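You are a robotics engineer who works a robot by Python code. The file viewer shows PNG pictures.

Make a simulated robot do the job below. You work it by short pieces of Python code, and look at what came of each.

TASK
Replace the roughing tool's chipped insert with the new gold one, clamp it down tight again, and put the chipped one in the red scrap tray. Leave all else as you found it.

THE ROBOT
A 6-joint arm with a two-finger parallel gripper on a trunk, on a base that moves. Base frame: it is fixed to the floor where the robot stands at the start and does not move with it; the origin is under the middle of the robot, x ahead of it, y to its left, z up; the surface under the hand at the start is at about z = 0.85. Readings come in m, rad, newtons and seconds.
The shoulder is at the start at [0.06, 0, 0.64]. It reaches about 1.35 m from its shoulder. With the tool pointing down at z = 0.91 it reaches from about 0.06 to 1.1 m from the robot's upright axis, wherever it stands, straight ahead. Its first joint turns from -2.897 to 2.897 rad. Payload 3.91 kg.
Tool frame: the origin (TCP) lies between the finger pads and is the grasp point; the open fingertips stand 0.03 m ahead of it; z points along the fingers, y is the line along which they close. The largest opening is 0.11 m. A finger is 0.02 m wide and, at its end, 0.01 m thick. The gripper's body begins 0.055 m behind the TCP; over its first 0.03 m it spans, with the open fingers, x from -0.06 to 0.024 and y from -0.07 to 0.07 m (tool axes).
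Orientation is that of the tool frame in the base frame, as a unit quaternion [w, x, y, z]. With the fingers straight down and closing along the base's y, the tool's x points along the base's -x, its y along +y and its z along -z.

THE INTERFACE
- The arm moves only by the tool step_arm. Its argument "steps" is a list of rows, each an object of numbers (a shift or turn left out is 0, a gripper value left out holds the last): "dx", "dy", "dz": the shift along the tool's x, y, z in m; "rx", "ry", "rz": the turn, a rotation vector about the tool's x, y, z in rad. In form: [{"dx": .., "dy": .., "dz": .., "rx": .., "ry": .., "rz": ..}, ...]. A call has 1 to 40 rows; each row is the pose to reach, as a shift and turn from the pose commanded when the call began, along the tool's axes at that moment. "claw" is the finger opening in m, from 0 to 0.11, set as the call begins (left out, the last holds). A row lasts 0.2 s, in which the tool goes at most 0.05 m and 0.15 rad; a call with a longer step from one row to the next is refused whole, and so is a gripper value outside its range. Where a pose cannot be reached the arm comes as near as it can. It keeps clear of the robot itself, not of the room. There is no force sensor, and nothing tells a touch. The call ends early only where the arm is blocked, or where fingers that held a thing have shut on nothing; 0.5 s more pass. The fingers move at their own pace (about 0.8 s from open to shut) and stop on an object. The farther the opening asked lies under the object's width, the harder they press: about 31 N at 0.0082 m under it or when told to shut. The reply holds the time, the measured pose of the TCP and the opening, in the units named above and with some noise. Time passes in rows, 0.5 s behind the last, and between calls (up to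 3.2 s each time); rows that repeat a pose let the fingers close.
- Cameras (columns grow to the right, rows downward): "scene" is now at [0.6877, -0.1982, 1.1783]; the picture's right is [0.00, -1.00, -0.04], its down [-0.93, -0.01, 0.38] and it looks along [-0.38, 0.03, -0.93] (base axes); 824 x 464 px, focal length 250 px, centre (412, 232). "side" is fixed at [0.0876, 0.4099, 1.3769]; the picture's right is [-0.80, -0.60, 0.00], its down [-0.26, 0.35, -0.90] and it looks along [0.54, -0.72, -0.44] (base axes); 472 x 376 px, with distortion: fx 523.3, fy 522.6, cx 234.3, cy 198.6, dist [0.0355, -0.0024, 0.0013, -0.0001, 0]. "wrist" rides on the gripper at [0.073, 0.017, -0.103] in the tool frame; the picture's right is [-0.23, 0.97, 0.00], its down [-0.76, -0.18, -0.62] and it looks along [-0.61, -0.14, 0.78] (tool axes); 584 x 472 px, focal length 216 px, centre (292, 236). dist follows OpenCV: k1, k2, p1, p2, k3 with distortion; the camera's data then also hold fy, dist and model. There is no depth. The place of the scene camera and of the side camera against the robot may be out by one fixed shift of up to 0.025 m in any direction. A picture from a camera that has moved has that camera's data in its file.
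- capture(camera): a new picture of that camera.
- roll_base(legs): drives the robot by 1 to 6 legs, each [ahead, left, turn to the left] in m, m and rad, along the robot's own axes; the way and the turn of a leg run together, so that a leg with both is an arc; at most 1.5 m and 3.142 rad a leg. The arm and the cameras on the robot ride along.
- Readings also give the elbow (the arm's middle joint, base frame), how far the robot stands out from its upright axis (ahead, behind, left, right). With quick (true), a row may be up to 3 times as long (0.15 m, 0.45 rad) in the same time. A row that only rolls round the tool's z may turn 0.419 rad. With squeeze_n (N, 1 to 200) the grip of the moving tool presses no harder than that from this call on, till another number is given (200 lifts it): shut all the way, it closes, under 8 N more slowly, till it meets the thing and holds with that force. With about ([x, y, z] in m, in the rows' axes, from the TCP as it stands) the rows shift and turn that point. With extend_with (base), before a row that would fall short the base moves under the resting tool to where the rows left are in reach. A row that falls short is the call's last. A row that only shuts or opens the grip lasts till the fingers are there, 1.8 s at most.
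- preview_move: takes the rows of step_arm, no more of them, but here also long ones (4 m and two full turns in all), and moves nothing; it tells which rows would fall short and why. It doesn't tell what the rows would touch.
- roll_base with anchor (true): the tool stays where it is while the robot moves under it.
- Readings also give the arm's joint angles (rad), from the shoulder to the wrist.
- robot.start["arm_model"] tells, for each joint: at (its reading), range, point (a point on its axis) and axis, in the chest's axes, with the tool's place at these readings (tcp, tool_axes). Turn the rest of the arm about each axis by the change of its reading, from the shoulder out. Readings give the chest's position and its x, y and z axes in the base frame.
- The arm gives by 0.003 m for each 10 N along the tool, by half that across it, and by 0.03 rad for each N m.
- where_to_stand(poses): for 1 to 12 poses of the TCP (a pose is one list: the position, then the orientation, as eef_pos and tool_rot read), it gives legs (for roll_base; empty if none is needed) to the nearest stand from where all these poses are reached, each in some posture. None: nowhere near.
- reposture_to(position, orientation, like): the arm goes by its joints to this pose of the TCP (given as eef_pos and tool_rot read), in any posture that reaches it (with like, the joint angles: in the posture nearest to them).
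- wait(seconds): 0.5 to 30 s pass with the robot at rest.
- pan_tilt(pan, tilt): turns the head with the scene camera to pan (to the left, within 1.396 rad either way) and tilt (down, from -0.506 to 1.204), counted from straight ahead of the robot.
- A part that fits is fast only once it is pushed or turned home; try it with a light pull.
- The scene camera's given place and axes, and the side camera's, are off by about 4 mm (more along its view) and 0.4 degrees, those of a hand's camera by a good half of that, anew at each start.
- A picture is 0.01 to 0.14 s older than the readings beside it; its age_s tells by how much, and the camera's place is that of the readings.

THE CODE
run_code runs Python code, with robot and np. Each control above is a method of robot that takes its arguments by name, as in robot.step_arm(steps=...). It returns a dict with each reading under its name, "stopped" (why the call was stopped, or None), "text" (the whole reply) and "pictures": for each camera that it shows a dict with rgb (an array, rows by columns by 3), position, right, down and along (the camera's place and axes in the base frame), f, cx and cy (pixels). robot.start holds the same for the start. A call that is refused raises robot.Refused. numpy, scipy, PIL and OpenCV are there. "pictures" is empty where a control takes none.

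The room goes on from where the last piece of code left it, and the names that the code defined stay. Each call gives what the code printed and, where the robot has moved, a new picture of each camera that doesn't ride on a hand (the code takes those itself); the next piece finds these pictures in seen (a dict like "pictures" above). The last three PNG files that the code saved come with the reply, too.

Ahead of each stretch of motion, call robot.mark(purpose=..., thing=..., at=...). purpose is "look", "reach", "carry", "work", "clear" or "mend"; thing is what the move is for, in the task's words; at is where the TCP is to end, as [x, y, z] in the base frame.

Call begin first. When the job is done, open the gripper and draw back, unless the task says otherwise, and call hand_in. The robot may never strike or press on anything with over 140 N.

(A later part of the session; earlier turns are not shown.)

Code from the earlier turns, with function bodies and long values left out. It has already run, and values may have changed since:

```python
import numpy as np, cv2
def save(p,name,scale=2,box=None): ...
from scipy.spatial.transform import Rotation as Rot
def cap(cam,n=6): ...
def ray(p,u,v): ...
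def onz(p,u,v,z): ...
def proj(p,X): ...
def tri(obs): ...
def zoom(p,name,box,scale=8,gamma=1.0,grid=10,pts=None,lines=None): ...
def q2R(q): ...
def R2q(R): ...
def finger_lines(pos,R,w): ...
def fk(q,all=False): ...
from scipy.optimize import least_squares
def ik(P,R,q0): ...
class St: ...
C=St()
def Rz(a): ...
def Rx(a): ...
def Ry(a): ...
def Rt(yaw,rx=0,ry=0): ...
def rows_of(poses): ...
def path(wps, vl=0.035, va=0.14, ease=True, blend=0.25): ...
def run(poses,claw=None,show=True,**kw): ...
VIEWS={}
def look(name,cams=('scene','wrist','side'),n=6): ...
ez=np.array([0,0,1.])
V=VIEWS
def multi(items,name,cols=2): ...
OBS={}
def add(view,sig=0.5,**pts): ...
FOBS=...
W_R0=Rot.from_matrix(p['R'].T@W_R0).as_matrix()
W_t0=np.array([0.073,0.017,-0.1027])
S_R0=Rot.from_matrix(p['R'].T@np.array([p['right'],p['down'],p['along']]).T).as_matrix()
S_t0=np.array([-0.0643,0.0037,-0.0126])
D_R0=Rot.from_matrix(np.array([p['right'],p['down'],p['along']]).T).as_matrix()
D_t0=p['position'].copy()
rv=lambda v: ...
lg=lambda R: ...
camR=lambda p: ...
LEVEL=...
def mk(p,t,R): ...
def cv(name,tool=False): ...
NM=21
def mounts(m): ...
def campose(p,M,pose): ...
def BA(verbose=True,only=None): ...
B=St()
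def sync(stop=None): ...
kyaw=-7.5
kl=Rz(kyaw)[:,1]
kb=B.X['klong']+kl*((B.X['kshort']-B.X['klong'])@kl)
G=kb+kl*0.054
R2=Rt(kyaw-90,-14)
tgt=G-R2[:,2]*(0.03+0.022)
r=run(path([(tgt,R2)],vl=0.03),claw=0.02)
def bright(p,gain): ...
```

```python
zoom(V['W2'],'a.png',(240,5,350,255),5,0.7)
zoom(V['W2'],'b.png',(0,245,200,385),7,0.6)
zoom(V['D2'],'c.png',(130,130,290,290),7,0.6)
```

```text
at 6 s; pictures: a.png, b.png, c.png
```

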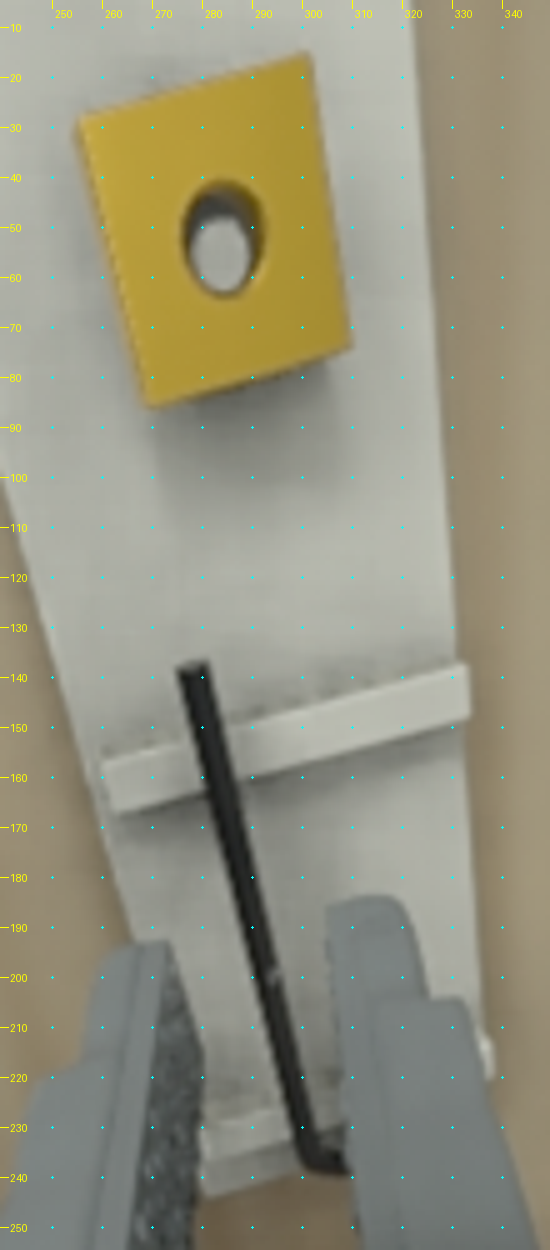

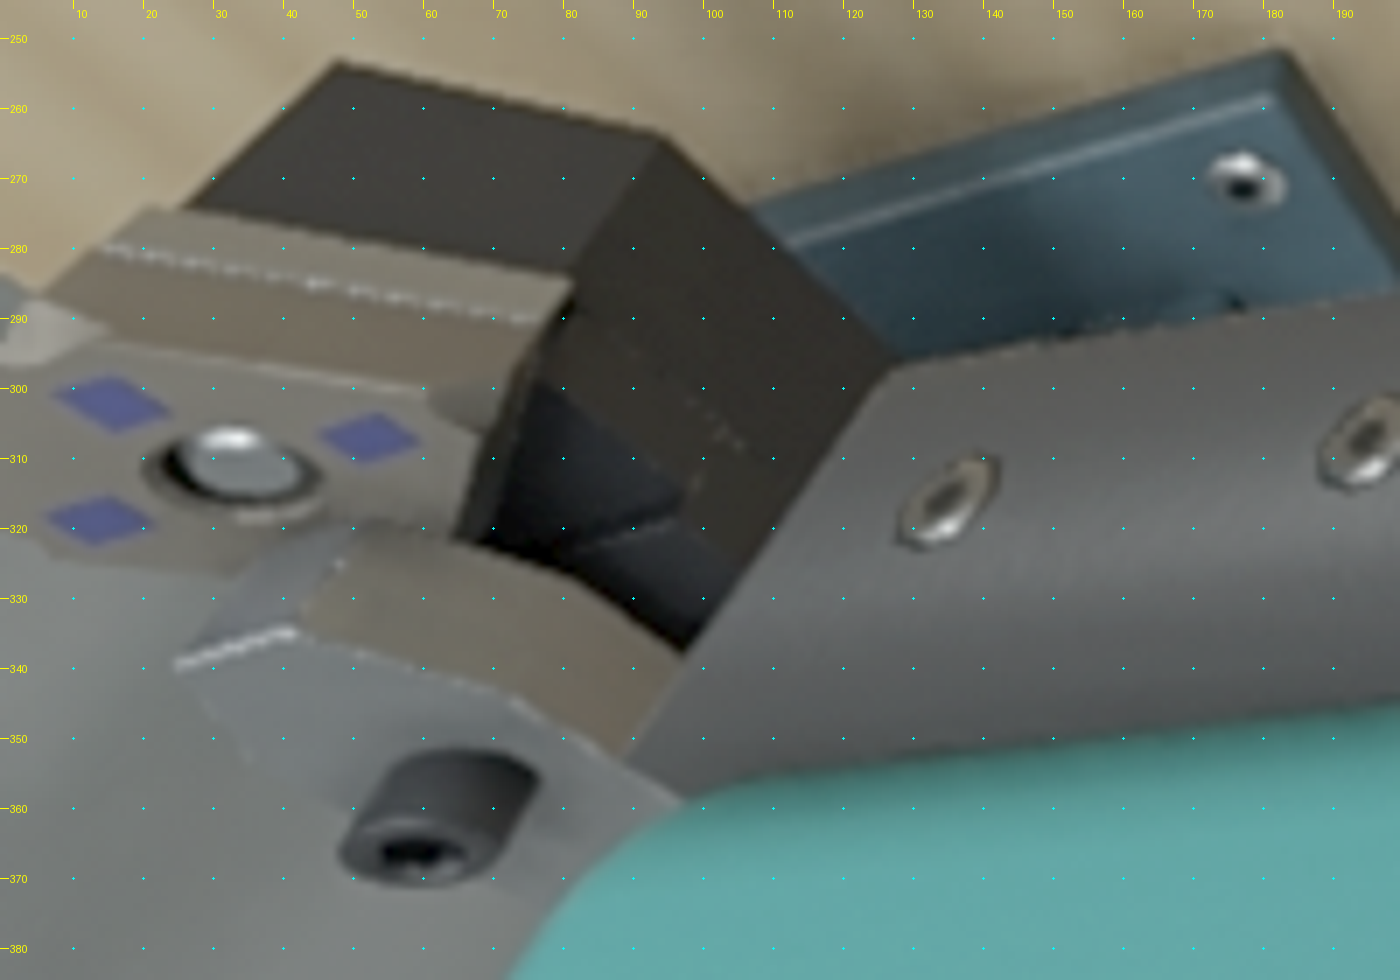

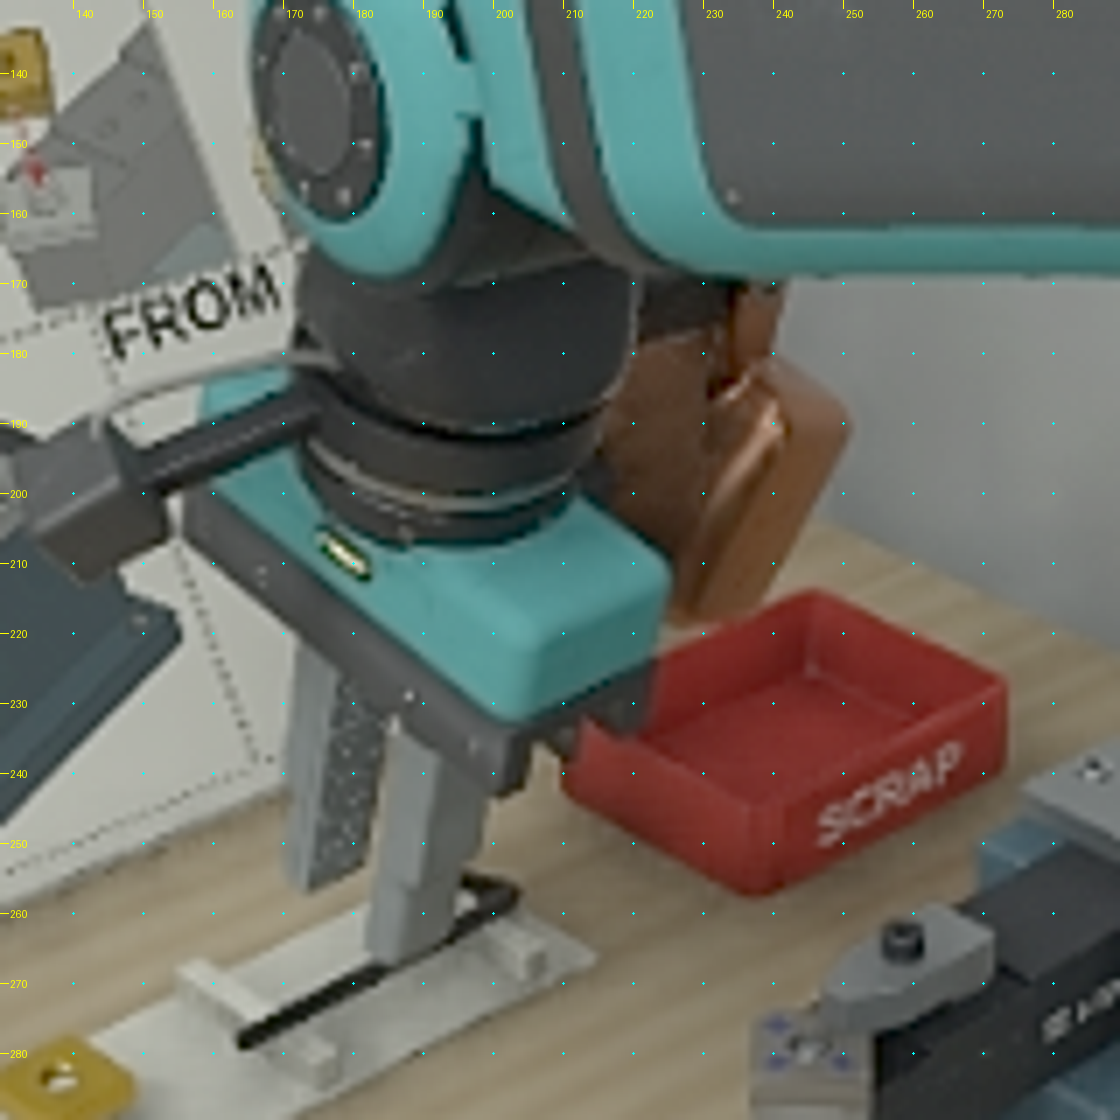

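```python
add('S2',sig=1.0,D=(335.3,102.7),C=(565,105.8),r1a=(328.7,160.3),r1b=(331,187.5),r1c=(547.7,177.5),r1d=(539.3,209.8),r2a=(345.3,339.5),r2b=(346.7,354.3),r2c=(497.8,380.7),lab=(450.3,309.2),kshort=(357.3,132.4),klong=(445.4,413.3))
add('W2',g1=(301.7,14.7),g2=(310.3,73.8),g3=(268.7,86.5),g4=(254.5,28),gold=(284.2,52.6),klong=(277.9,137.2),lab=(294.7,199.4),r2a=(333.8,147.7),r2b=(333.2,136.7),r2c=(262.3,167.6),r2d=(259.6,157),b1=(177,271.3),bf=(52.2,307.2),bt=(15.3,302.3),bn=(13.8,319),pin=(34.3,311.5),cnf=(42,334.7,1),csf=(72,344.3,1.5),cnn=(24,339.7,1),screw=(58.7,366.3))
add('W1',cnn=(147,206.3,1))
FOBS+=[('S2',-1,1,406,382.2),('S2',-1,-1,514.3,385.4),('W2',1,-1,273,192.3),('W2',1,1,304.7,185.3)]
LEVEL[5].append('cnn')
def avgpose(stop):
    w=V['W'+stop];sc=V['S'+stop]
    if 'tcp_raw' not in w: w['tcp_raw']=w['tcp'].copy();w['R_raw']=w['R'].copy()
    Rs=[w['R_raw'],camR(w)@W_R0.T];Ps=[w['tcp_raw'],w['position']-Rs[1]@W_t0]
    if abs(sc['head'][1]-.387)<.01:
        Rs.append(camR(sc)@S_R0.T);Ps.append(sc['position']-Rs[2]@S_t0)
    P=np.mean(Ps,0);R=Rot.from_matrix(Rs).mean().as_matrix()
    for c in 'SWD':
        if c+stop in V: V[c+stop]['tcp']=P;V[c+stop]['R']=R
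    return np.round((np.array(Ps)-P)*1e3,1).tolist()
for k in '012':print(avgpose(k))
BA()
```

```text
[[-0.4, 0.3, 0.2], [-0.1, -0.3, -0.4], [0.4, -0.1, 0.2]]
[[-0.1, -0.4, 0.1], [-0.1, 0.0, -0.3], [0.3, 0.3, 0.2]]
[[0.1, 0.9, 0.3], [-0.8, -0.9, -0.4], [0.7, -0.0, 0.2]]
S0 rms 0.22 []
D0 rms 0.27 []
W0 rms 0.27 []
S1 rms 0.22 []
W1 rms 0.21 []
S2 rms 0.31 [('kshort', [-1.1, 0.1])]
W2 rms 0.22 []
finger [('S0', [-1.3, 1.7]), ('S0', [1.0, 0.2]), ('S1', [3.1, 0.3]), ('S1', [-2.1, -0.3]), ('W0', [0.3, -0.2]), ('W0', [1.1, 0.7]), ('W0', [-0.6, -0.1]), ('W1', [0.8, -0.4]), ('W1', [-1.0, 0.4]), ('S2', [4.4, -0.1]), ('S2', [-3.4, -0.5]), ('W2', [1.4, -0.8]), ('W2', [-1.4, 0.2])]
mounts [[ 0.0009 -0.001   0.0005 -0.0008  0.0007  0.0028]
 [-0.0004 -0.0009  0.0022 -0.0013  0.0055 -0.0042]
 [ 0.0031 -0.005  -0.0037 -0.0047 -0.0008  0.0021]] [ 0.0083  0.0063 -0.0061]
stop 0 [ 0.      0.0001 -0.0001 -0.0005  0.     -0.0002] vs cmd [ 0.0004 -0.0002 -0.0003] [-0.0013  0.0003 -0.0002]
stop 1 [ 0.0001  0.0001 -0.0001  0.0005 -0.      0.0001] vs cmd [-0.0008 -0.0018  0.0013] [-0.0037  0.0005 -0.0015]
stop 2 [-0.0001 -0.0001  0.0003 -0.0007 -0.      0.    ] vs cmd [0.0015 0.001  0.0006] [ 0.0041 -0.0014 -0.0001]
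A [ 0.6772 -0.0372  0.8525]
B [ 0.6192 -0.0274  0.8525]
C [ 0.5906 -0.1935  0.8525]
D [ 0.649  -0.2036  0.8525]
gold [ 0.6434 -0.0605  0.8692]
klong [ 0.6241 -0.0995  0.8654]
kshort [ 0.6428 -0.1947  0.8552]
b1 [ 0.5003 -0.1641  0.8636]
b2 [ 0.4839 -0.2604  0.8636]
t1 [ 0.4718 -0.2314  0.9314]
t2 [ 0.4246 -0.2232  0.9314]
screw [ 0.4632 -0.1395  0.9372]
pin [ 0.4679 -0.1122  0.9207]
bf [ 0.4774 -0.1139  0.9218]
bt [ 0.4697 -0.1029  0.9218]
bn [ 0.4587 -0.1107  0.9218]
cnf [ 0.4711 -0.1202  0.9317]
csf [ 0.4738 -0.1335  0.9317]
crf [ 0.4691 -0.161   0.9316]
crn [ 0.4511 -0.1579  0.9317]
g1 [ 0.6576 -0.0497  0.8692]
g2 [ 0.6545 -0.0745  0.8691]
g3 [ 0.6292 -0.0713  0.8692]
g4 [ 0.6325 -0.0465  0.8692]
lab [ 0.6184 -0.1463  0.8675]
r1a [ 0.6496 -0.1884  0.8613]
r1b [ 0.6508 -0.181   0.8613]
r1c [ 0.595  -0.1791  0.8613]
r1d [ 0.5964 -0.1717  0.8613]
r2a [ 0.6607 -0.1238  0.8613]
r2b [ 0.662  -0.1161  0.8613]
r2c [ 0.606  -0.1144  0.8613]
r2d [ 0.6075 -0.107   0.8613]
cnn [ 0.4633 -0.1186  0.9316]
at 6 s; pictures: none, as the robot has not moved
```

```python
for k in V:
    if 'w_raw' not in V[k]: V[k]['w_raw']=V[k]['w'];V[k]['w']+=0.0016
BA(only=['screw','pin','gold','lab','A','r1a'])
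from scipy.ndimage import map_coordinates,gaussian_filter
# key frame: origin at the bend corner, x along the long arm, y along the short arm
KL,KS,KR=0.0925,0.0325,0.005/np.sqrt(3)
def key_edges(L=None,S=None):
    L=L or KL;S=S or KS
    a=np.radians(np.arange(6)*60);c,s_=KR*np.cos(a),KR*np.sin(a)
    lo=[(np.array([0.011,c[i],s_[i]]),np.array([L,c[i],s_[i]])) for i in range(6)]
    sh=[(np.array([c[i],0.011,s_[i]]),np.array([c[i],S,s_[i]])) for i in range(6)]
    return lo,sh
def key_lines(p,t,R):
    lo,sh=key_edges();out=[]
    for E in(lo,sh):
        out+=[proj(p,np.array(e)@R.T+t) for e in E]
        out.append(proj(p,np.array([e[1] for e in E+E[:1]])@R.T+t))
    return out
def sil(p,E,t,R):
    U=np.array([proj(p,np.array(e)@R.T+t) for e in E]);c=U.mean(0);d=c[1]-c[0];d/=np.linalg.norm(d);n=np.array([-d[1],d[0]])
    o=(U.mean(1)-c.mean(0))@n
    return {1:U[o.argmax()],-1:U[o.argmin()]},n
def find_edge(img,u,n,rng,pol=1,minc=8):
    ts=np.arange(-rng,rng+.01,.1);P=u[None]+ts[:,None]*n
    if P.min()<1 or P[:,0].max()>img.shape[1]-2 or P[:,1].max()>img.shape[0]-2:return None
    if img.ndim==3:
        pr=np.stack([map_coordinates(img[...,c],[P[:,1],P[:,0]],order=1) for c in range(3)],1);g=np.linalg.norm(gaussian_filter(pr,(6,0),order=(1,0)),axis=1)*10
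    else:
        pr=map_coordinates(img,[P[:,1],P[:,0]],order=1);g=gaussian_filter(pr,6,order=1)*10;g=g*pol if pol else abs(g)
    i=g.argmax()
    return P[i] if g[i]>minc and 0<i<len(ts)-1 else None
def ldist(U,P):
    d=U[1]-U[0];d=d/np.linalg.norm(d);return (P-U[0])@np.array([-d[1],d[0]])
def fit_key(views,t,R,pts=(),free=False,rng=(4,2.5,2),prior=None):
    # views: (camera, long-arm span, short-arm span); pts: (camera, key point fn, u, v)
    x=np.r_[np.zeros(6),KL,KS]
    for rg in rng:
        ob=[];tt,RR=t+x[:3],R@rv(x[3:6]);EE=key_edges(*x[6:])
        for p,*spans in views:
            img=p['rgb'].astype(float).mean(2)
            for j,sp in enumerate(spans):
                if sp is None:continue
                S,n=sil(p,EE[j],tt,RR)
                for sg in(1,-1):
                    Q=[find_edge(img,S[sg][0]+f*(S[sg][1]-S[sg][0]),n*sg,rg,minc=3) for f in np.linspace(*sp,14)];Q=[q for q in Q if q is not None]
                    if Q:ob.append((p,j,sg,np.array(Q)))
        def f(x):
            tt,RR=t+x[:3],R@rv(x[3:6]);EE=key_edges(*x[6:])
            r=[ldist(sil(p,EE[j],tt,RR)[0][sg],Q)*0.5 for p,j,sg,Q in ob]
            r+=[proj(p,tt+RR@np.array(fn(*x[6:])))[0]-[u,v] for p,fn,u,v in pts]
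            r.append((x[6:]-[KL,KS])*(10 if free else 1e5))
            if prior is not None:r.append(x[:6]/prior*0.3)
            return np.concatenate(r)
        o=least_squares(f,x,loss='soft_l1',f_scale=0.5,x_scale=1e-3);x=o.x
    tt,RR=t+x[:3],R@rv(x[3:6]);EE=key_edges(*x[6:])
    print([(p['cam']+p['stop'],j,sg,len(Q),round(float(np.median(ldist(sil(p,EE[j],tt,RR)[0][sg],Q))),2)) for p,j,sg,Q in ob])
    print([np.round(proj(p,tt+RR@np.array(fn(*x[6:])))[0]-[u,v],1).tolist() for p,fn,u,v in pts])
    return tt,RR,x[6:]
kb=B.X['klong']+kl*((B.X['kshort']-B.X['klong'])@kl);ks=B.X['kshort']-kb;ks/=np.linalg.norm(ks)
KR0=np.array([kl,ks,np.cross(kl,ks)]).T
TL=lambda L,S:(L,0,0);TS=lambda L,S:(0,S,0)
pts=[(cv(v),TL,*OBS[(v,'klong')][:2]) for v in['S2','W2','W1','D0','W0','S0']]+[(cv(v),TS,*OBS[(v,'kshort')][:2]) for v in['S2','S1','W1','D0','W0','S0']]
K0t,K0R,ls=fit_key([(cv(v),(0.02,.95),(0.05,.85)) for v in['S2','S1','W1','S0','W0']]+[(cv('W2'),(.02,.95),None),(cv('D0'),(.05,.95),None)],kb,KR0,pts,free=True)
print(K0t,K0R,ls,'droop',np.degrees(np.arcsin(-K0R[2,1])),'yaw',np.degrees(np.arctan2(K0R[1,0],K0R[0,0]))-90)
zoom(bright(V['S2'],2),'a.png',(325,90,575,440),3,0.6,grid=20,lines=key_lines(cv('S2'),K0t,K0R))
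```

```text
S0 rms 0.21 []
D0 rms 0.26 []
W0 rms 0.27 []
S1 rms 0.22 []
W1 rms 0.21 []
S2 rms 0.32 [('kshort', [-1.0, 0.3])]
W2 rms 0.22 []
finger [('S0', [-1.5, 1.3]), ('S0', [0.8, -0.3]), ('S1', [-0.3, -0.1]), ('S1', [0.4, -0.6]), ('W0', [-0.2, -0.3]), ('W0', [0.7, 0.5]), ('W0', [-0.1, -0.3]), ('W1', [-0.1, -0.3]), ('W1', [-0.0, 0.1]), ('S2', [0.8, -0.5]), ('S2', [-0.3, -0.7]), ('W2', [0.4, -0.7]), ('W2', [-0.3, -0.1])]
mounts [[ 0.     -0.0012  0.001  -0.0018  0.0005  0.0032]
 [ 0.0002 -0.0007  0.001  -0.0019  0.0054 -0.0042]
 [ 0.     -0.0022 -0.0023 -0.0049 -0.001   0.0025]] [ 0.0083  0.0066 -0.0052]
stop 0 [ 0.     -0.0002  0.0005 -0.0006  0.0002 -0.0001] vs cmd [ 0.0004 -0.0005  0.0003] [-0.0015  0.0005 -0.    ]
stop 1 [ 0.      0.0002 -0.0001  0.0002  0.0004 -0.0001] vs cmd [-0.0009 -0.0017  0.0013] [-0.004   0.0009 -0.0017]
stop 2 [-0.      0.     -0.0004 -0.0005 -0.0004  0.0001] vs cmd [ 0.0016  0.0011 -0.0001] [ 0.0043 -0.0018  0.    ]
A [ 0.6776 -0.0366  0.8519]
gold [ 0.6437 -0.0599  0.8686]
screw [ 0.4623 -0.1393  0.9372]
pin [ 0.4669 -0.1119  0.9205]
lab [ 0.6185 -0.1463  0.8669]
r1a [ 0.6499 -0.1888  0.8606]
[('scene2', 0, 1, 14, -0.52), ('scene2', 0, -1, 13, 0.22), ('scene2', 1, 1, 14, 0.25), ('scene2', 1, -1, 14, -0.08), ('scene1', 0, 1, 14, -0.1), ('scene1', 0, -1, 14, 0.43), ('scene1', 1, 1, 14, -0.19), ('scene1', 1, -1, 10, -0.28), ('wrist1', 0, 1, 14, -0.3), ('wrist1', 0, -1, 14, 0.49), ('wrist1', 1, 1, 14, -0.13), ('wrist1', 1, -1, 14, -0.88), ('scene0', 0, 1, 14, -0.08), ('scene0', 0, -1, 14, 0.22), ('scene0', 1, 1, 14, 0.19), ('scene0', 1, -1, 14, 0.14), ('wrist0', 0, 1, 14, -0.31), ('wrist0', 0, -1, 14, 0.45), ('wrist0', 1, 1, 14, -0.06), ('wrist0', 1, -1, 14, -1.3), ('wrist2', 0, 1, 14, -0.4), ('wrist2', 0, -1, 14, 0.4), ('side0', 0, 1, 14, -0.32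), ('side0', 0, -1, 14, -0.12)]
[[-0.1, -0.2], [-0.1, 0.4], [-0.3, -0.6], [-0.1, -0.0], [0.5, -0.1], [-0.0, 0.2], [0.0, 0.3], [1.0, -0.1], [0.4, -0.3], [-0.5, 1.5], [-0.1, -0.4], [0.2, -0.6]]
[ 0.6112 -0.1906  0.8647] [[ 0.1391  0.9346 -0.3274]
 [ 0.9903 -0.1309  0.0472]
 [ 0.0013 -0.3308 -0.9437]] [0.0924 0.0343] droop 19.3187294954952 yaw -7.996535841001588
at 6 s; pictures: a.png
```

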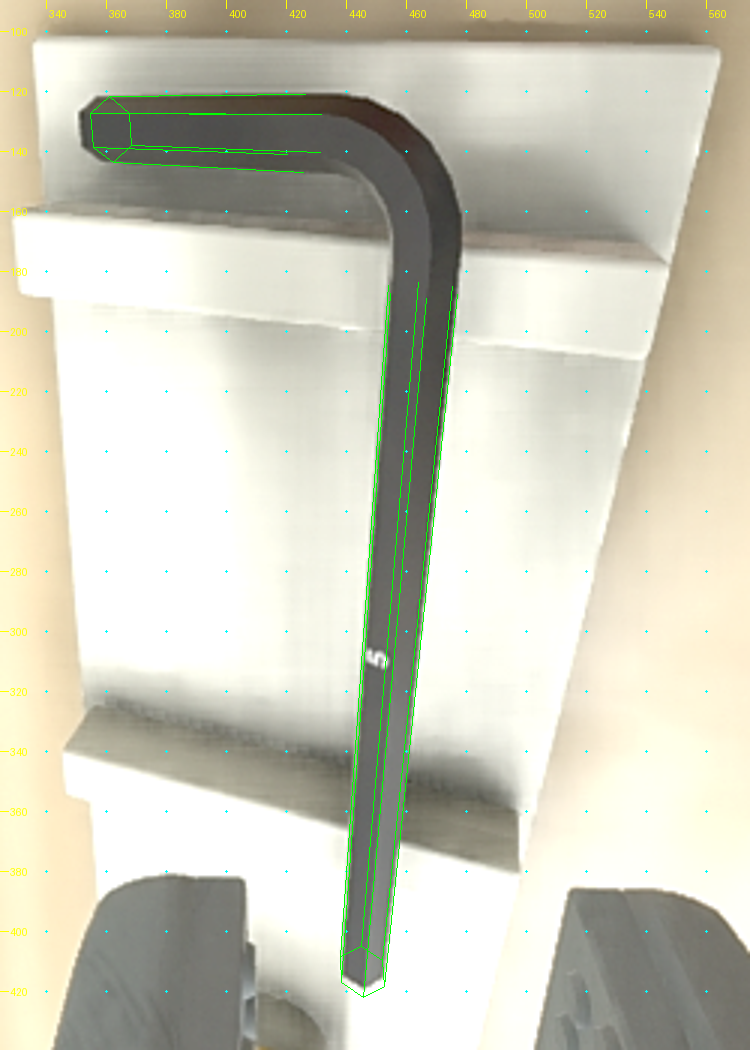

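```python
KL,KS=0.0924,0.0338;KR=0.00485/np.sqrt(3)
def keyR(psi):
    x=Rz(psi)[:,0];y=-ez;return np.array([x,y,np.cross(x,y)]).T
Rkt=np.array([[1,0,0],[0,np.sin(np.pi/3),.5],[0,-.5,np.sin(np.pi/3)]]).T  # key axes in tool frame
tkt=np.array([-0.054,0,0.0235])
def tool_for_tip(tip,psi):
    R=keyR(psi)@Rkt.T;return np.array(tip)-R@(tkt+Rkt[:,1]*KS),R
q=C.q.copy()
for psi in range(100,341,15):
    P_,R_=tool_for_tip(B.X['screw'],psi);q,m,e=ik(P_,R_,q);print(psi,P_,np.round(q,2),round(m,2),'wrist',fk(q,True)[2][5])
print('table edge right',onz(cv('S0'),523,356,0.85),onz(cv('S0'),651,80,0.85))
print('chuck',onz(cv('S0'),131,286,0.86),onz(cv('S0'),94,160,0.86),'knobs',onz(cv('S0'),212,295,0.88))
```

```text
100 [ 0.4729 -0.0826  0.9828] [ 0.09  0.02  0.    1.9  -0.29  2.23  1.26] -0.22 wrist [ 0.6477 -0.0517  1.0853]
115 [ 0.4579 -0.0818  0.9828] [ 0.01 -0.03  0.    1.96 -0.47  2.16  1.06] -0.15 wrist [ 0.6187 -0.0067  1.0853]
130 [ 0.4432 -0.0849  0.9828] [-0.06 -0.09  0.    2.02 -0.63  2.07  0.88] -0.06 wrist [0.5791 0.0293 1.0853]
145 [ 0.4297 -0.0917  0.9828] [-0.11 -0.17  0.    2.09 -0.77  1.95  0.72] 0.06 wrist [0.5314 0.0538 1.0853]
160 [ 0.4185 -0.1017  0.9828] [-0.16 -0.26  0.    2.17 -0.89  1.8   0.56] 0.21 wrist [0.4791 0.0651 1.0853]
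175 [ 0.4103 -0.1143  0.9828] [-0.17 -0.36  0.    2.24 -0.99  1.63  0.4 ] 0.32 wrist [0.4256 0.0625 1.0853]
190 [ 0.4056 -0.1286  0.9828] [-0.15 -0.46  0.    2.31 -1.07  1.41  0.23] 0.26 wrist [0.3747 0.0462 1.0853]
205 [ 0.4047 -0.1437  0.9828] [-0.06 -0.55  0.    2.36 -1.1   1.13  0.03] 0.21 wrist [0.3296 0.0172 1.0853]
220 [ 0.4078 -0.1584  0.9828] [ 0.09 -0.63  0.    2.39 -1.02  0.79 -0.26] 0.17 wrist [ 0.2937 -0.0225  1.0853]
235 [ 0.4146 -0.1719  0.9828] [ 0.32 -0.66  0.    2.41 -0.62  0.44 -0.85] 0.16 wrist [ 0.2692 -0.0701  1.0853]
250 [ 0.4247 -0.1831  0.9828] [ 0.55 -0.63  0.    2.4   0.49  0.38 -2.13] 0.17 wrist [ 0.2579 -0.1224  1.0853]
265 [ 0.4373 -0.1913  0.9828] [ 0.72 -0.56  0.    2.36  1.    0.65 -2.82] 0.19 wrist [ 0.2605 -0.1759  1.0854]
280 [ 0.4516 -0.196   0.9828] [ 0.81 -0.47  0.    2.31  1.12  0.93 -3.1 ] -0.1 wrist [ 0.2768 -0.2268  1.0854]
295 [ 0.4667 -0.1968  0.9828] [ 0.83 -0.37  0.    2.25  1.12  1.16 -3.28] -0.28 wrist [ 0.3058 -0.2719  1.0854]
310 [ 0.4814 -0.1937  0.9828] [ 0.82 -0.27  0.    2.18  1.08  1.36 -3.41] -0.41 wrist [ 0.3455 -0.3078  1.0854]
325 [ 0.4948 -0.1869  0.9828] [ 0.78 -0.18  0.    2.1   1.02  1.54 -3.53] -0.53 wrist [ 0.3931 -0.3323  1.0854]
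340 [ 0.5061 -0.1769  0.9828] [ 0.73 -0.1   0.    2.03  0.95  1.7  -3.64] -0.64 wrist [ 0.4454 -0.3437  1.0854]
table edge right [ 0.3343 -0.3726  0.85  ] [ 0.7444 -0.4425  0.85  ]
chuck [0.4708 0.2556 0.86  ] [0.6607 0.2197 0.86  ] knobs [0.472  0.1097 0.88  ]
at 6 s; pictures: none, as the robot has not moved
```

```python
sync('2')
G=K0t+K0R[:,0]*0.054;G[2]=0.8643
R3=Rt(-8-90,-12)
tgt=G-R3[:,2]*0.0235
KEYPICK=(tgt.copy(),R3.copy())
robot.mark(purpose='reach',thing='hex key',at=tgt.tolist())
r=run(path([(tgt,R3)],vl=0.012))
look('3')
save(V['S3'],'a.png',2);save(V['W3'],'b.png',2)
print(avgpose('3'),V['S3']['tcp']-tgt)
```

```text
t 6.7 pos [ 0.6131 -0.1366  0.8872] err mm [-0.8  -0.12 -0.09] rot err deg [-0.22 -0.11 -0.09] w 0.0196 q [ 0.25  -0.089  0.     2.011  0.024  1.004  1.45 ]
[[0.3, -0.7, 0.0], [-0.8, 0.7, -0.6], [0.5, -0.1, 0.6]] [-0.0011  0.0005 -0.0001]
at 7 s; pictures: scene, side, a.png, b.png
```

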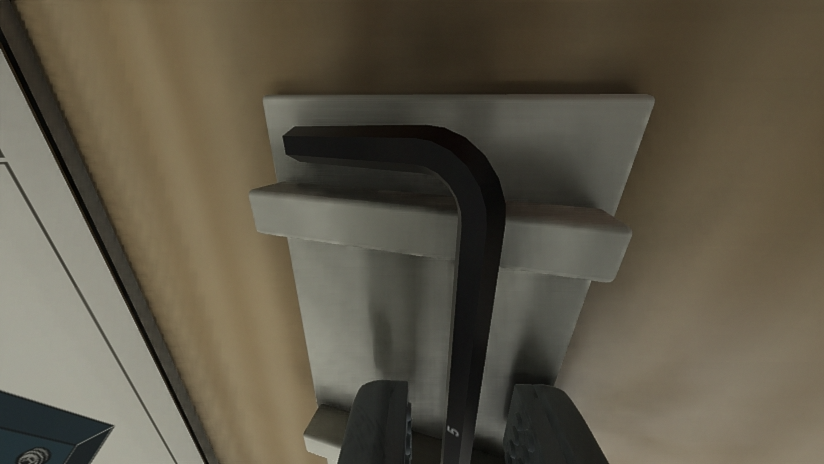

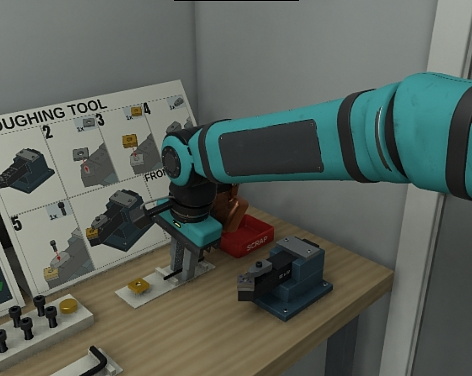

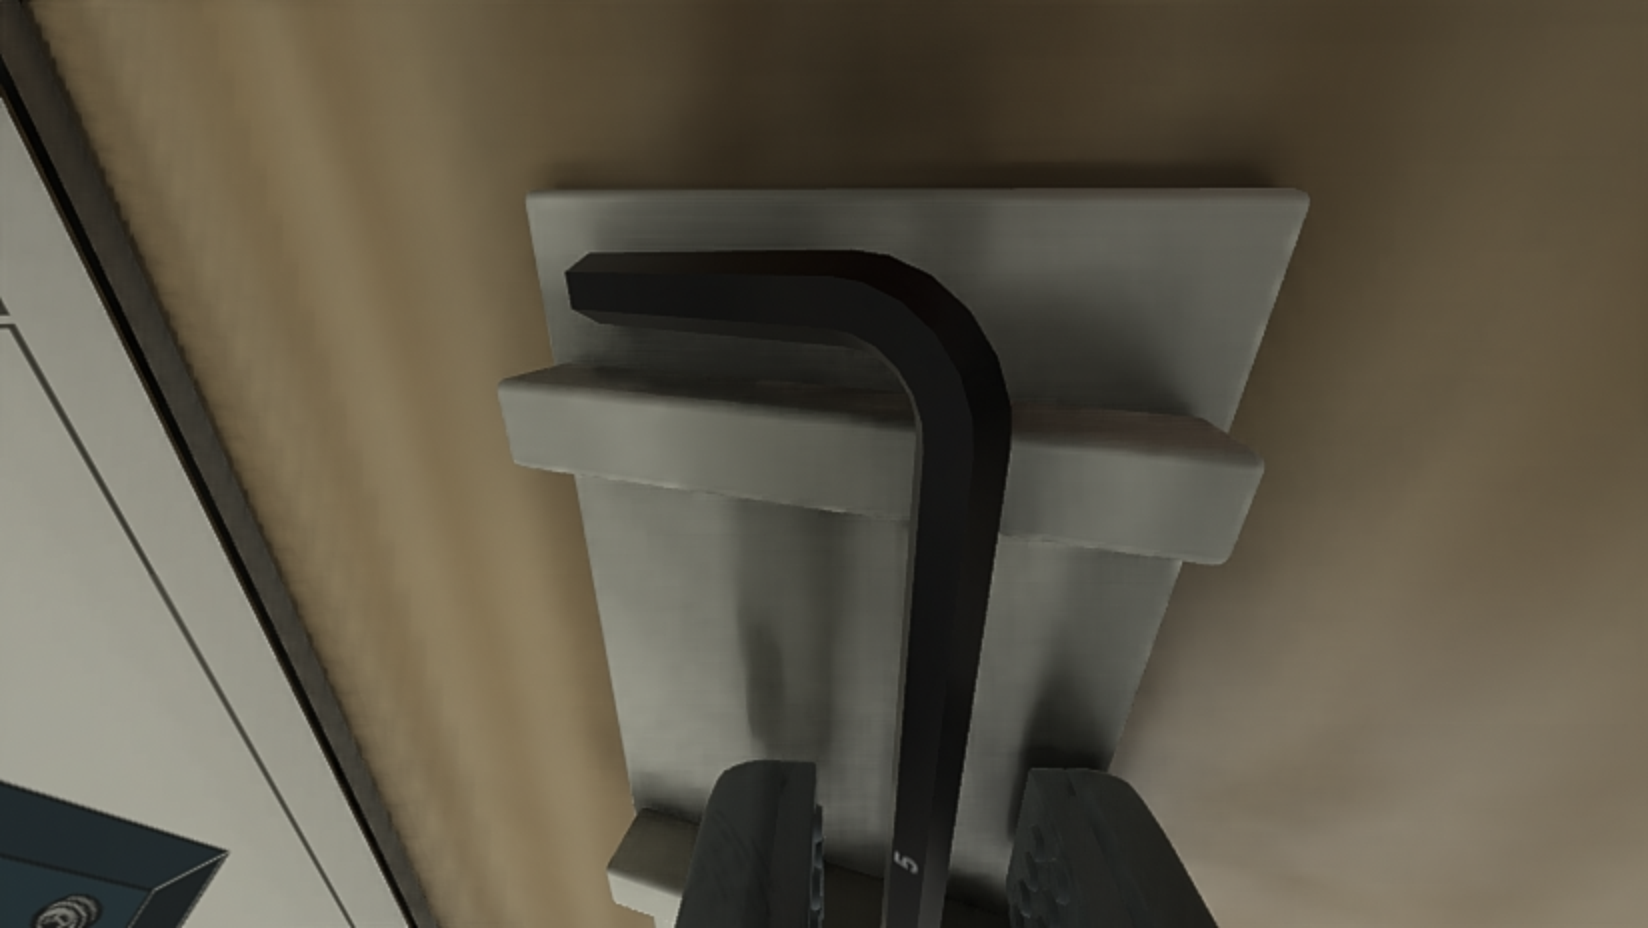

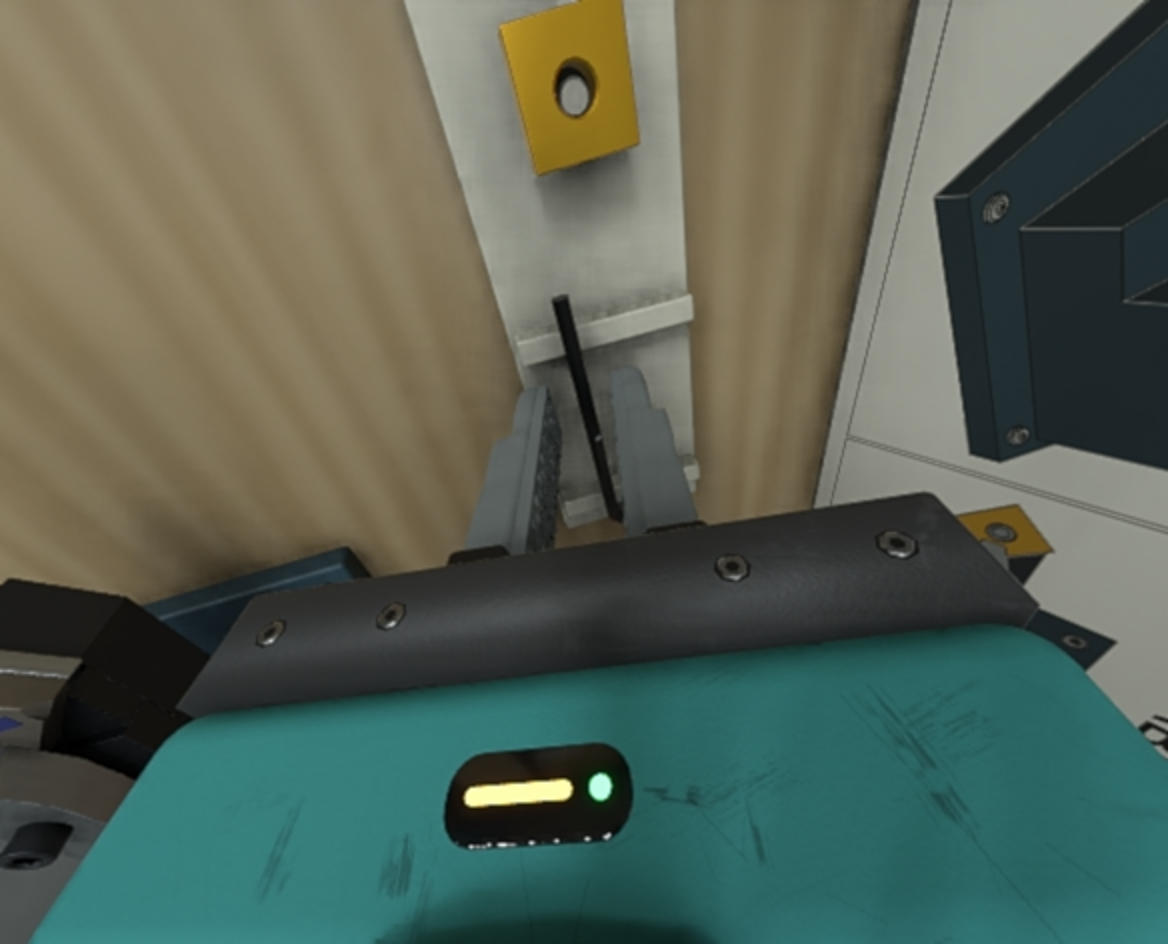

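```python
r=run([(C.P,C.R)],claw=0.0)
look('4');print(avgpose('4'))
zoom(bright(V['S3'],2),'a.png',(240,80,670,300),3,0.6,grid=20)
zoom(bright(V['S4'],2),'b.png',(240,80,670,464),3,0.6,grid=20)
zoom(V['W4'],'c.png',(240,130,370,280),7,0.7)
```

```text
t 7.3 pos [ 0.6129 -0.1368  0.8868] err mm [-1.   -0.32 -0.49] rot err deg [-0.22 -0.11 -0.09] w 0.0041 q [ 0.25  -0.087  0.     2.011  0.024  1.005  1.449]
[[0.2, -0.7, -0.0], [-0.7, 0.7, -0.6], [0.6, -0.0, 0.6]]
at 7 s; pictures: scene, side, a.png, b.png, c.png
```

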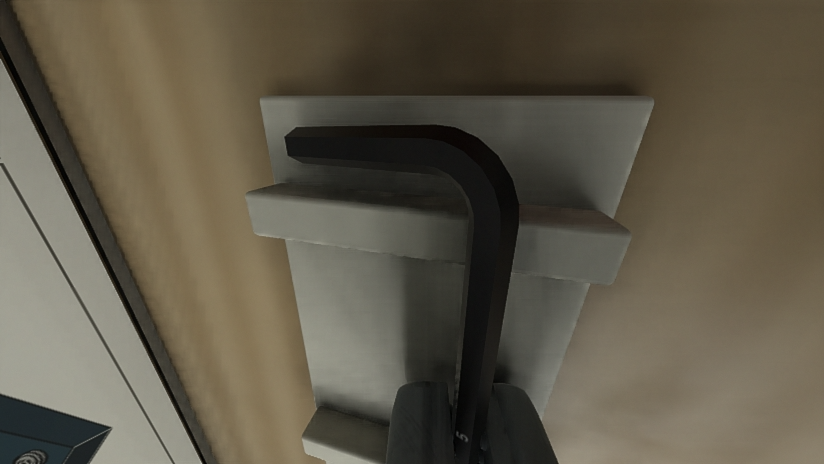

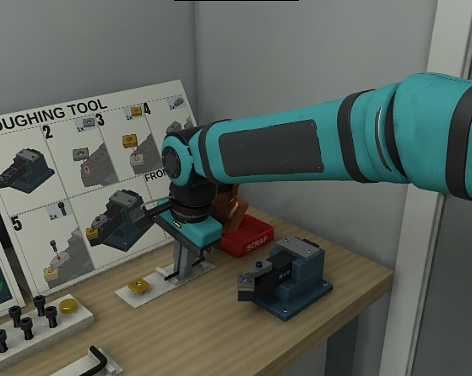

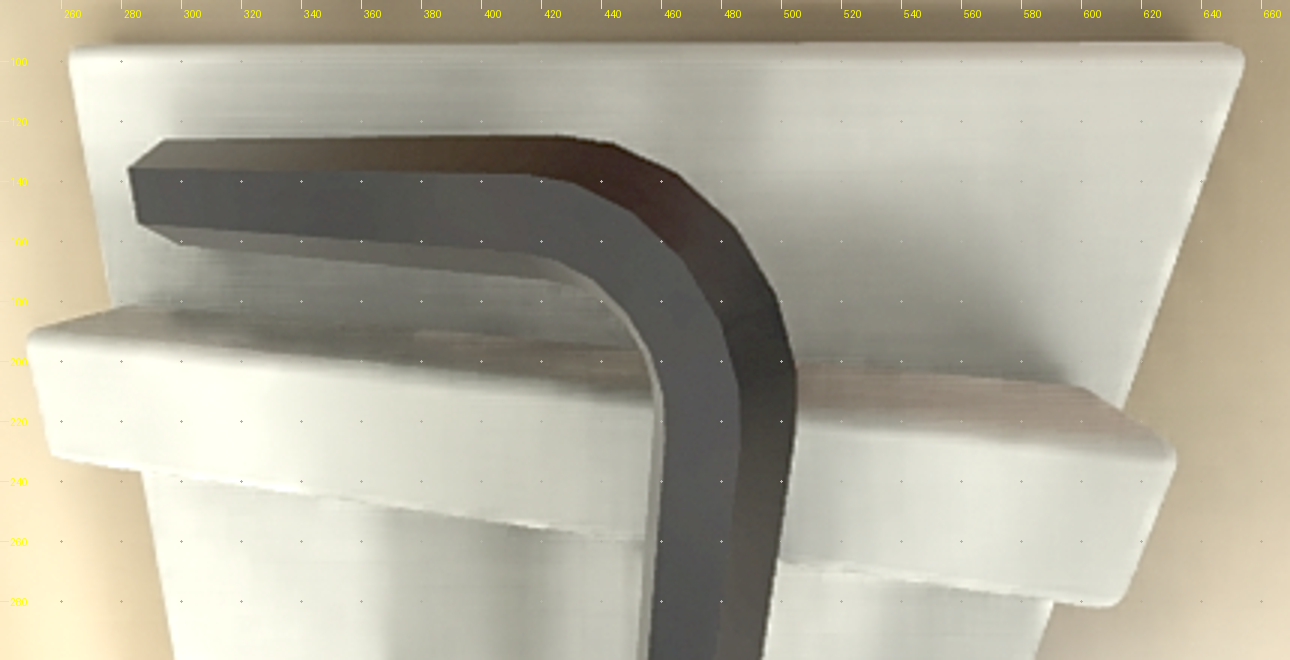

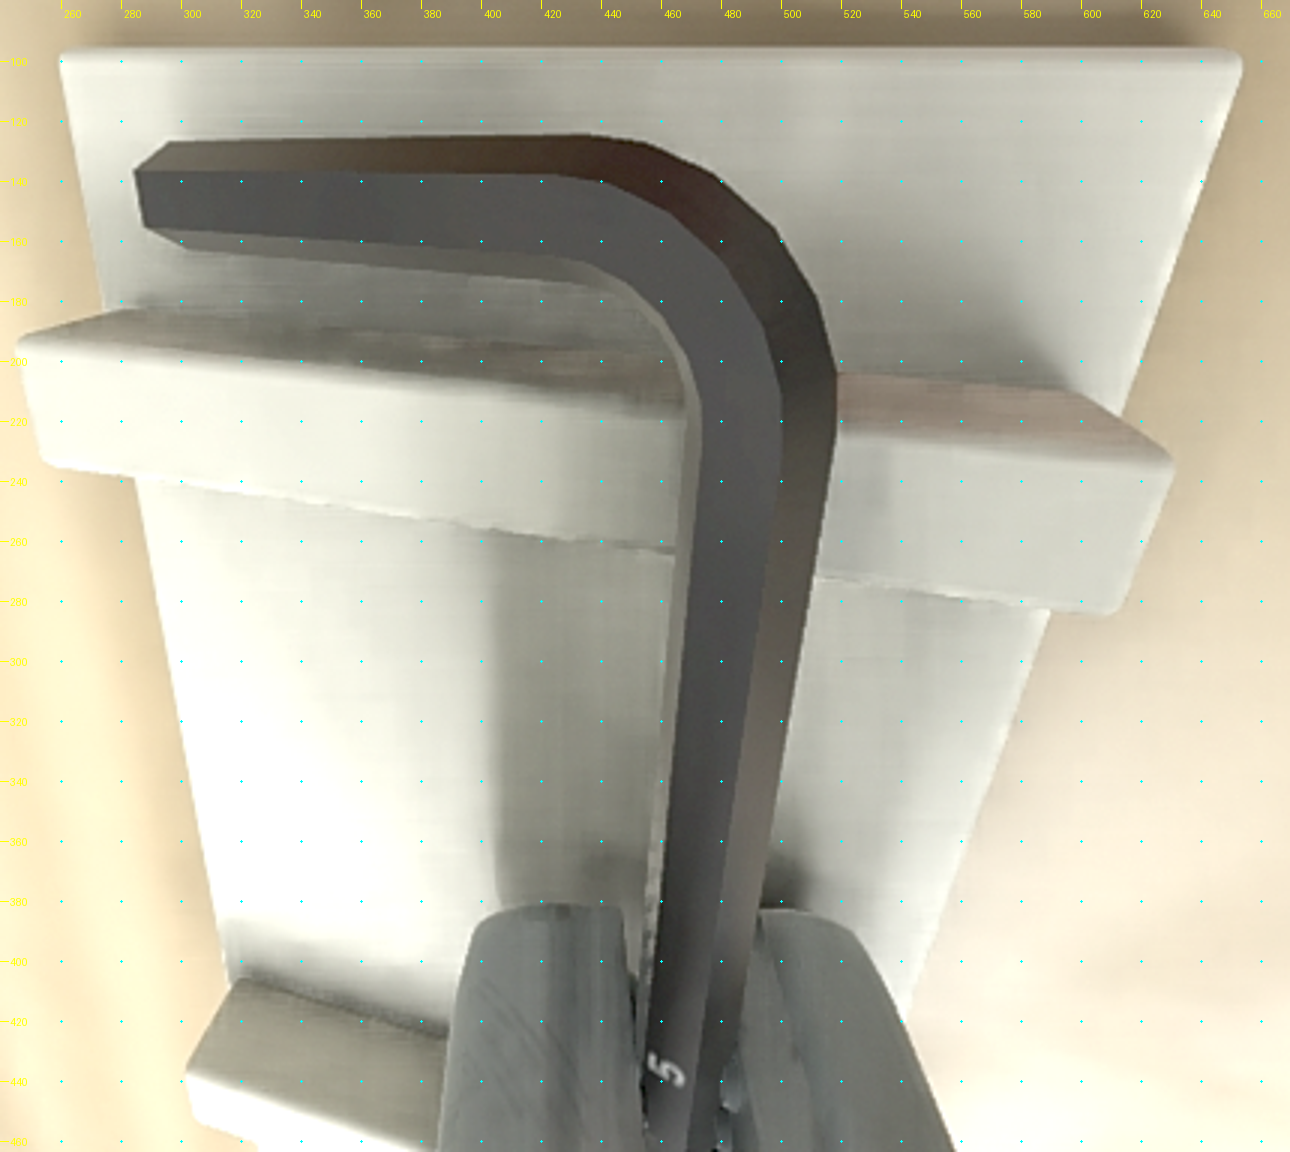

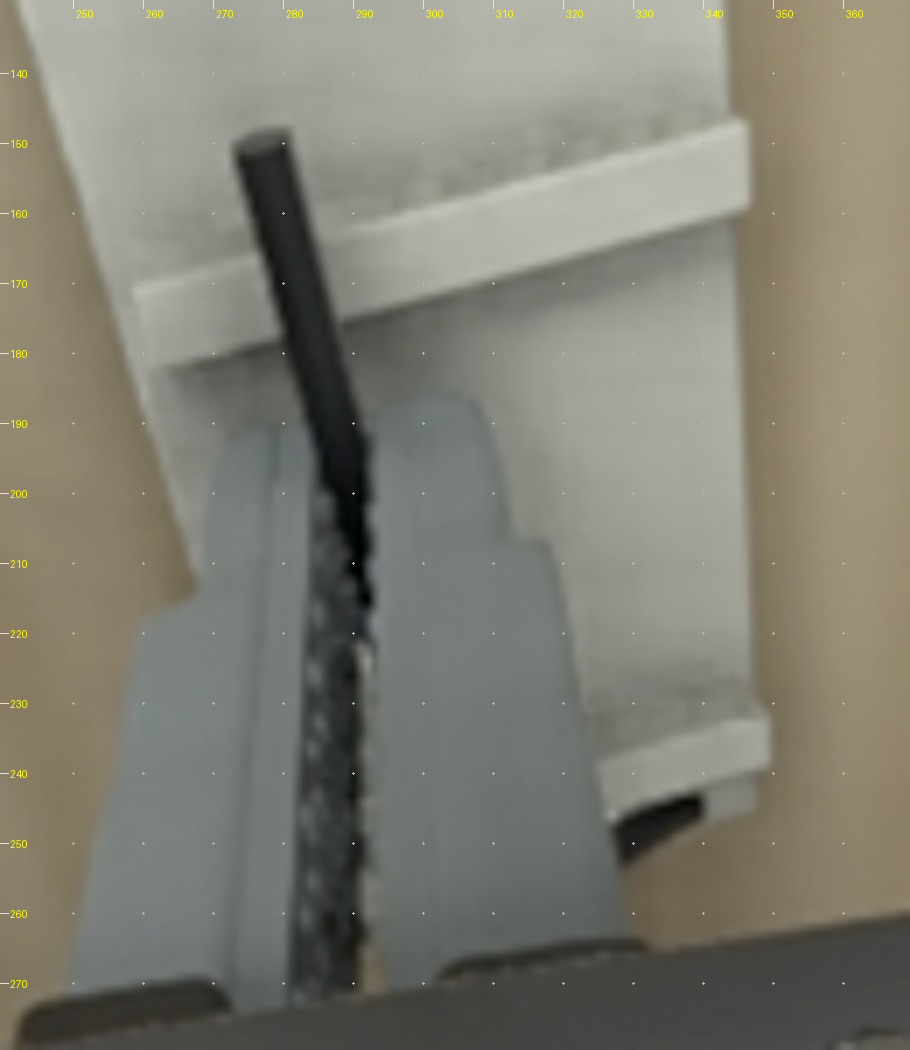

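```python
add('S3',sig=2.0,D=(262,96),C=(655,96.5),r1a=(248,192),r1b=(256,232.3),r1c=(633,234),r1d=(611,283))
add('S3',sig=1.0,lab=(453,431))
add('S4',sig=2.0,D=(259,97.5),C=(654.5,98),r1a=(244,193.5),r1b=(253,235),r1c=(632,235.5),r1d=(610,286))
add('W4',r2a=(346.7,159.2),r2b=(346.4,146.5),r2c=(261.5,182.3),r2d=(258.5,170.3),r1a=(349.5,239),r1b=(349.2,231.5),D=(347.5,245.5))
FOBS+=[('S4',-1,1,447.3,381.3)]
BA(only=['screw','pin','gold','lab','A','r1a'])
hexv=lambda i:(lambda L,S:(KR*np.cos(np.radians(60*i)),S,KR*np.sin(np.radians(60*i))))
KR=0.005/np.sqrt(3)
pts=[(cv(v),TL,*OBS[(v,'klong')][:2]) for v in['W2','W1','D0','W0','S0']]+[(cv(v),TS,*OBS[(v,'kshort')][:2]) for v in['W1','W0','S0']]
pts+=[(cv('S3'),hexv(3),294.3,126.5),(cv('S3'),hexv(4),282.3,135.3),(cv('S3'),hexv(5),285.3,153.8),(cv('S3'),hexv(0),299,161.2)]
pts+=[(cv('S2'),hexv(3),356.7,121.8),(cv('S2'),hexv(4),350.8,127),(cv('S2'),hexv(5),351.6,138),(cv('S2'),hexv(0),358,143.2)]
K0t,K0R,ls=fit_key([(cv(v),(0.02,.95),(0.05,.85)) for v in['S2','S1','W1','S0','W0']]+[(cv('S3'),(.02,.45),(.05,.9)),(cv('W2'),(.02,.95),None),(cv('W3'),(.02,.95),None),(cv('D0'),(.05,.95),None)],K0t,K0R,pts,free=True,rng=(6,3,2))
print(K0t,ls,'droop',np.degrees(np.arcsin(-K0R[2,1])),'yaw',np.degrees(np.arctan2(K0R[1,0],K0R[0,0]))-90)
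KL,KS=ls
c4=cv('S4',True);w4=cv('W4',True)
pts=[(c4,hexv(3),295.5,127),(c4,hexv(4),284,136.3),(c4,hexv(5),287.3,155.2),(c4,hexv(0),301,162.7),(w4,TL,277,150),(w4,TS,339.5,245)]
tk,Rk,_=fit_key([(c4,(.02,.35),(.05,.9)),(w4,(.7,.95),None)],tkt,Rkt,pts,rng=(10,4,2))
print(tk,Rk,np.degrees(lg(Rk@Rkt.T)),'tip',tk+Rk[:,1]*KS)
```

```text
S0 rms 0.21 []
D0 rms 0.26 []
W0 rms 0.27 []
S1 rms 0.24 []
W1 rms 0.21 []
S2 rms 0.37 [('r1c', [0.1, 1.1]), ('kshort', [-1.0, 0.3])]
W2 rms 0.23 []
S3 rms 0.74 [('r1c', [-0.1, -2.3])]
S4 rms 0.48 [('r1c', [0.2, -1.0])]
W4 rms 0.18 []
finger [('S0', [-1.6, 1.3]), ('S0', [0.6, -0.3]), ('S1', [-0.8, -0.1]), ('S1', [-0.1, -0.6]), ('W0', [-0.2, -0.2]), ('W0', [0.7, 0.5]), ('W0', [-0.0, -0.3]), ('W1', [-0.1, -0.3]), ('W1', [0.0, 0.1]), ('S2', [0.5, -0.5]), ('S2', [-0.6, -0.7]), ('W2', [0.4, -0.7]), ('W2', [-0.3, -0.1]), ('S4', [2.7, 0.1])]
mounts [[-0.0001 -0.0014  0.0019 -0.0022 -0.0002  0.0037]
 [ 0.0002 -0.0008  0.001  -0.0017  0.0054 -0.0041]
 [ 0.0005 -0.0021 -0.0029 -0.0052 -0.0006  0.0027]] [ 0.0082  0.0067 -0.0042]
stop 0 [ 0.     -0.0002  0.0004 -0.0005  0.0001 -0.0001] vs cmd [ 0.0004 -0.0005  0.0003] [-0.0014  0.0004 -0.0001]
stop 1 [ 0.      0.0002 -0.      0.0001  0.0004 -0.0005] vs cmd [-0.0008 -0.0017  0.0013] [-0.004   0.001  -0.0021]
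stop 2 [ 0.      0.0001 -0.0003 -0.0004 -0.0003 -0.0003] vs cmd [0.0016 0.0012 0.    ] [ 0.0043 -0.0017 -0.0004]
stop 3 [ 0.     -0.0001  0.      0.0001 -0.0001  0.0002] vs cmd [-0.001   0.0005 -0.0001] [-0.0037 -0.0036 -0.0002]
stop 4 [-0.0001 -0.     -0.0001  0.0001  0.0001  0.0007] vs cmd [-0.0013  0.0004 -0.0006] [-0.0035 -0.0029  0.0003]
A [ 0.6777 -0.0366  0.8519]
gold [ 0.6438 -0.0599  0.8687]
screw [ 0.4623 -0.1392  0.9373]
pin [ 0.467  -0.1118  0.9206]
lab [ 0.6184 -0.1463  0.8668]
r1a [ 0.6497 -0.1888  0.8608]
[('scene2', 0, 1, 14, -0.86), ('scene2', 0, -1, 13, -0.05), ('scene2', 1, 1, 14, -0.13), ('scene2', 1, -1, 14, -0.32), ('scene1', 0, 1, 14, -0.11), ('scene1', 0, -1, 14, 0.26), ('scene1', 1, 1, 14, -0.3), ('scene1', 1, -1, 10, -0.34), ('wrist1', 0, 1, 14, -0.32), ('wrist1', 0, -1, 14, 0.47), ('wrist1', 1, 1, 14, -0.34), ('wrist1', 1, -1, 14, -1.02), ('scene0', 0, 1, 14, -0.25), ('scene0', 0, -1, 14, 0.03), ('scene0', 1, 1, 14, 0.07), ('scene0', 1, -1, 14, 0.03), ('wrist0', 0, 1, 14, -0.38), ('wrist0', 0, -1, 14, 0.46), ('wrist0', 1, 1, 14, -0.11), ('wrist0', 1, -1, 14, -1.31), ('scene3', 0, 1, 13, 0.22), ('scene3', 0, -1, 14, 0.13), ('scene3', 1, 1, 14, 0.53), ('scene3', 1, -1, 13, -0.15), ('wrist2', 0, 1, 14, -0.44), ('wrist2', 0, -1, 14, 0.39), ('wrist3', 0, 1, 13, -0.34), ('wrist3', 0, -1, 14, 0.56), ('side0', 0, 1, 14, -0.14), ('side0', 0, -1, 14, 0.03)]
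[[-0.0, 0.4], [-0.3, -0.4], [-0.0, 0.2], [0.4, -0.0], [0.2, 0.0], [0.2, 0.1], [-0.2, -0.6], [0.3, -0.2], [-0.1, -0.0], [-0.1, 0.5], [0.3, 0.2], [1.0, 0.1], [-0.2, -0.5], [-0.5, -0.1], [-0.3, 0.1], [0.1, -0.0]]
[ 0.6113 -0.1907  0.8644] [0.0923 0.0335] droop 17.970913079708648 yaw -8.037542523507994
[('scene4', 0, 1, 14, -0.8), ('scene4', 0, -1, 14, 0.58), ('scene4', 1, 1, 14, 1.13), ('scene4', 1, -1, 14, -1.1), ('wrist4', 0, 1, 14, -0.39), ('wrist4', 0, -1, 14, 0.81)]
[[-0.2, -0.3], [0.2, -0.3], [-0.1, -0.3], [-0.5, -0.0], [-0.7, -1.5], [-0.5, -1.4]]
[-0.0541 -0.0019  0.0267] [[ 0.9996 -0.0051  0.0276]
 [ 0.0149  0.929  -0.3698]
 [-0.0237  0.3701  0.9287]] [-8.2815  1.2957  0.9502] tip [-0.0542  0.0292  0.0391]
at 7 s; pictures: none, as the robot has not moved
```

```python
P4,R4=B.pose['4']
t0=R4.T@(K0t-P4);R0=R4.T@K0R;print(t0,np.degrees(lg(R0@Rkt.T)))
t0=t0+[0,-0.0013,-0.001]
tk,Rk,_=fit_key([(c4,(.02,.35),(.05,.9)),(w4,(.7,.95),None)],t0,Rkt,pts,rng=(5,4,2))
print(tk,Rk,np.degrees(lg(Rk@Rkt.T)),'tip',tk+Rk[:,1]*KS)
zoom(bright(V['S4'],2),'b.png',(240,80,670,464),3,0.6,grid=20,lines=key_lines(c4,tk,Rk))
zoom(V['W4'],'c.png',(240,130,370,280),7,0.7,lines=key_lines(w4,tk,Rk))
```

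```text
[-0.0541  0.0014  0.0233] [0.1633 0.0663 0.0722]
[('scene4', 0, 1, 10, -0.04), ('scene4', 0, -1, 14, 0.02), ('scene4', 1, 1, 14, 0.2), ('scene4', 1, -1, 14, -0.09), ('wrist4', 0, 1, 14, -0.5), ('wrist4', 0, -1, 14, 0.5)]
[[0.2, -0.3], [-0.5, 0.1], [-0.4, -0.1], [0.6, -0.1], [-0.3, 0.0], [-0.6, -1.5]]
[-0.0544 -0.      0.0228] [[ 1.      0.0043  0.0027]
 [-0.0024  0.8706 -0.4919]
 [-0.0044  0.4919  0.8706]] [-0.5325  0.2545 -0.137 ] tip [-0.0542  0.0291  0.0392]
at 7 s; pictures: b.png, c.png
```

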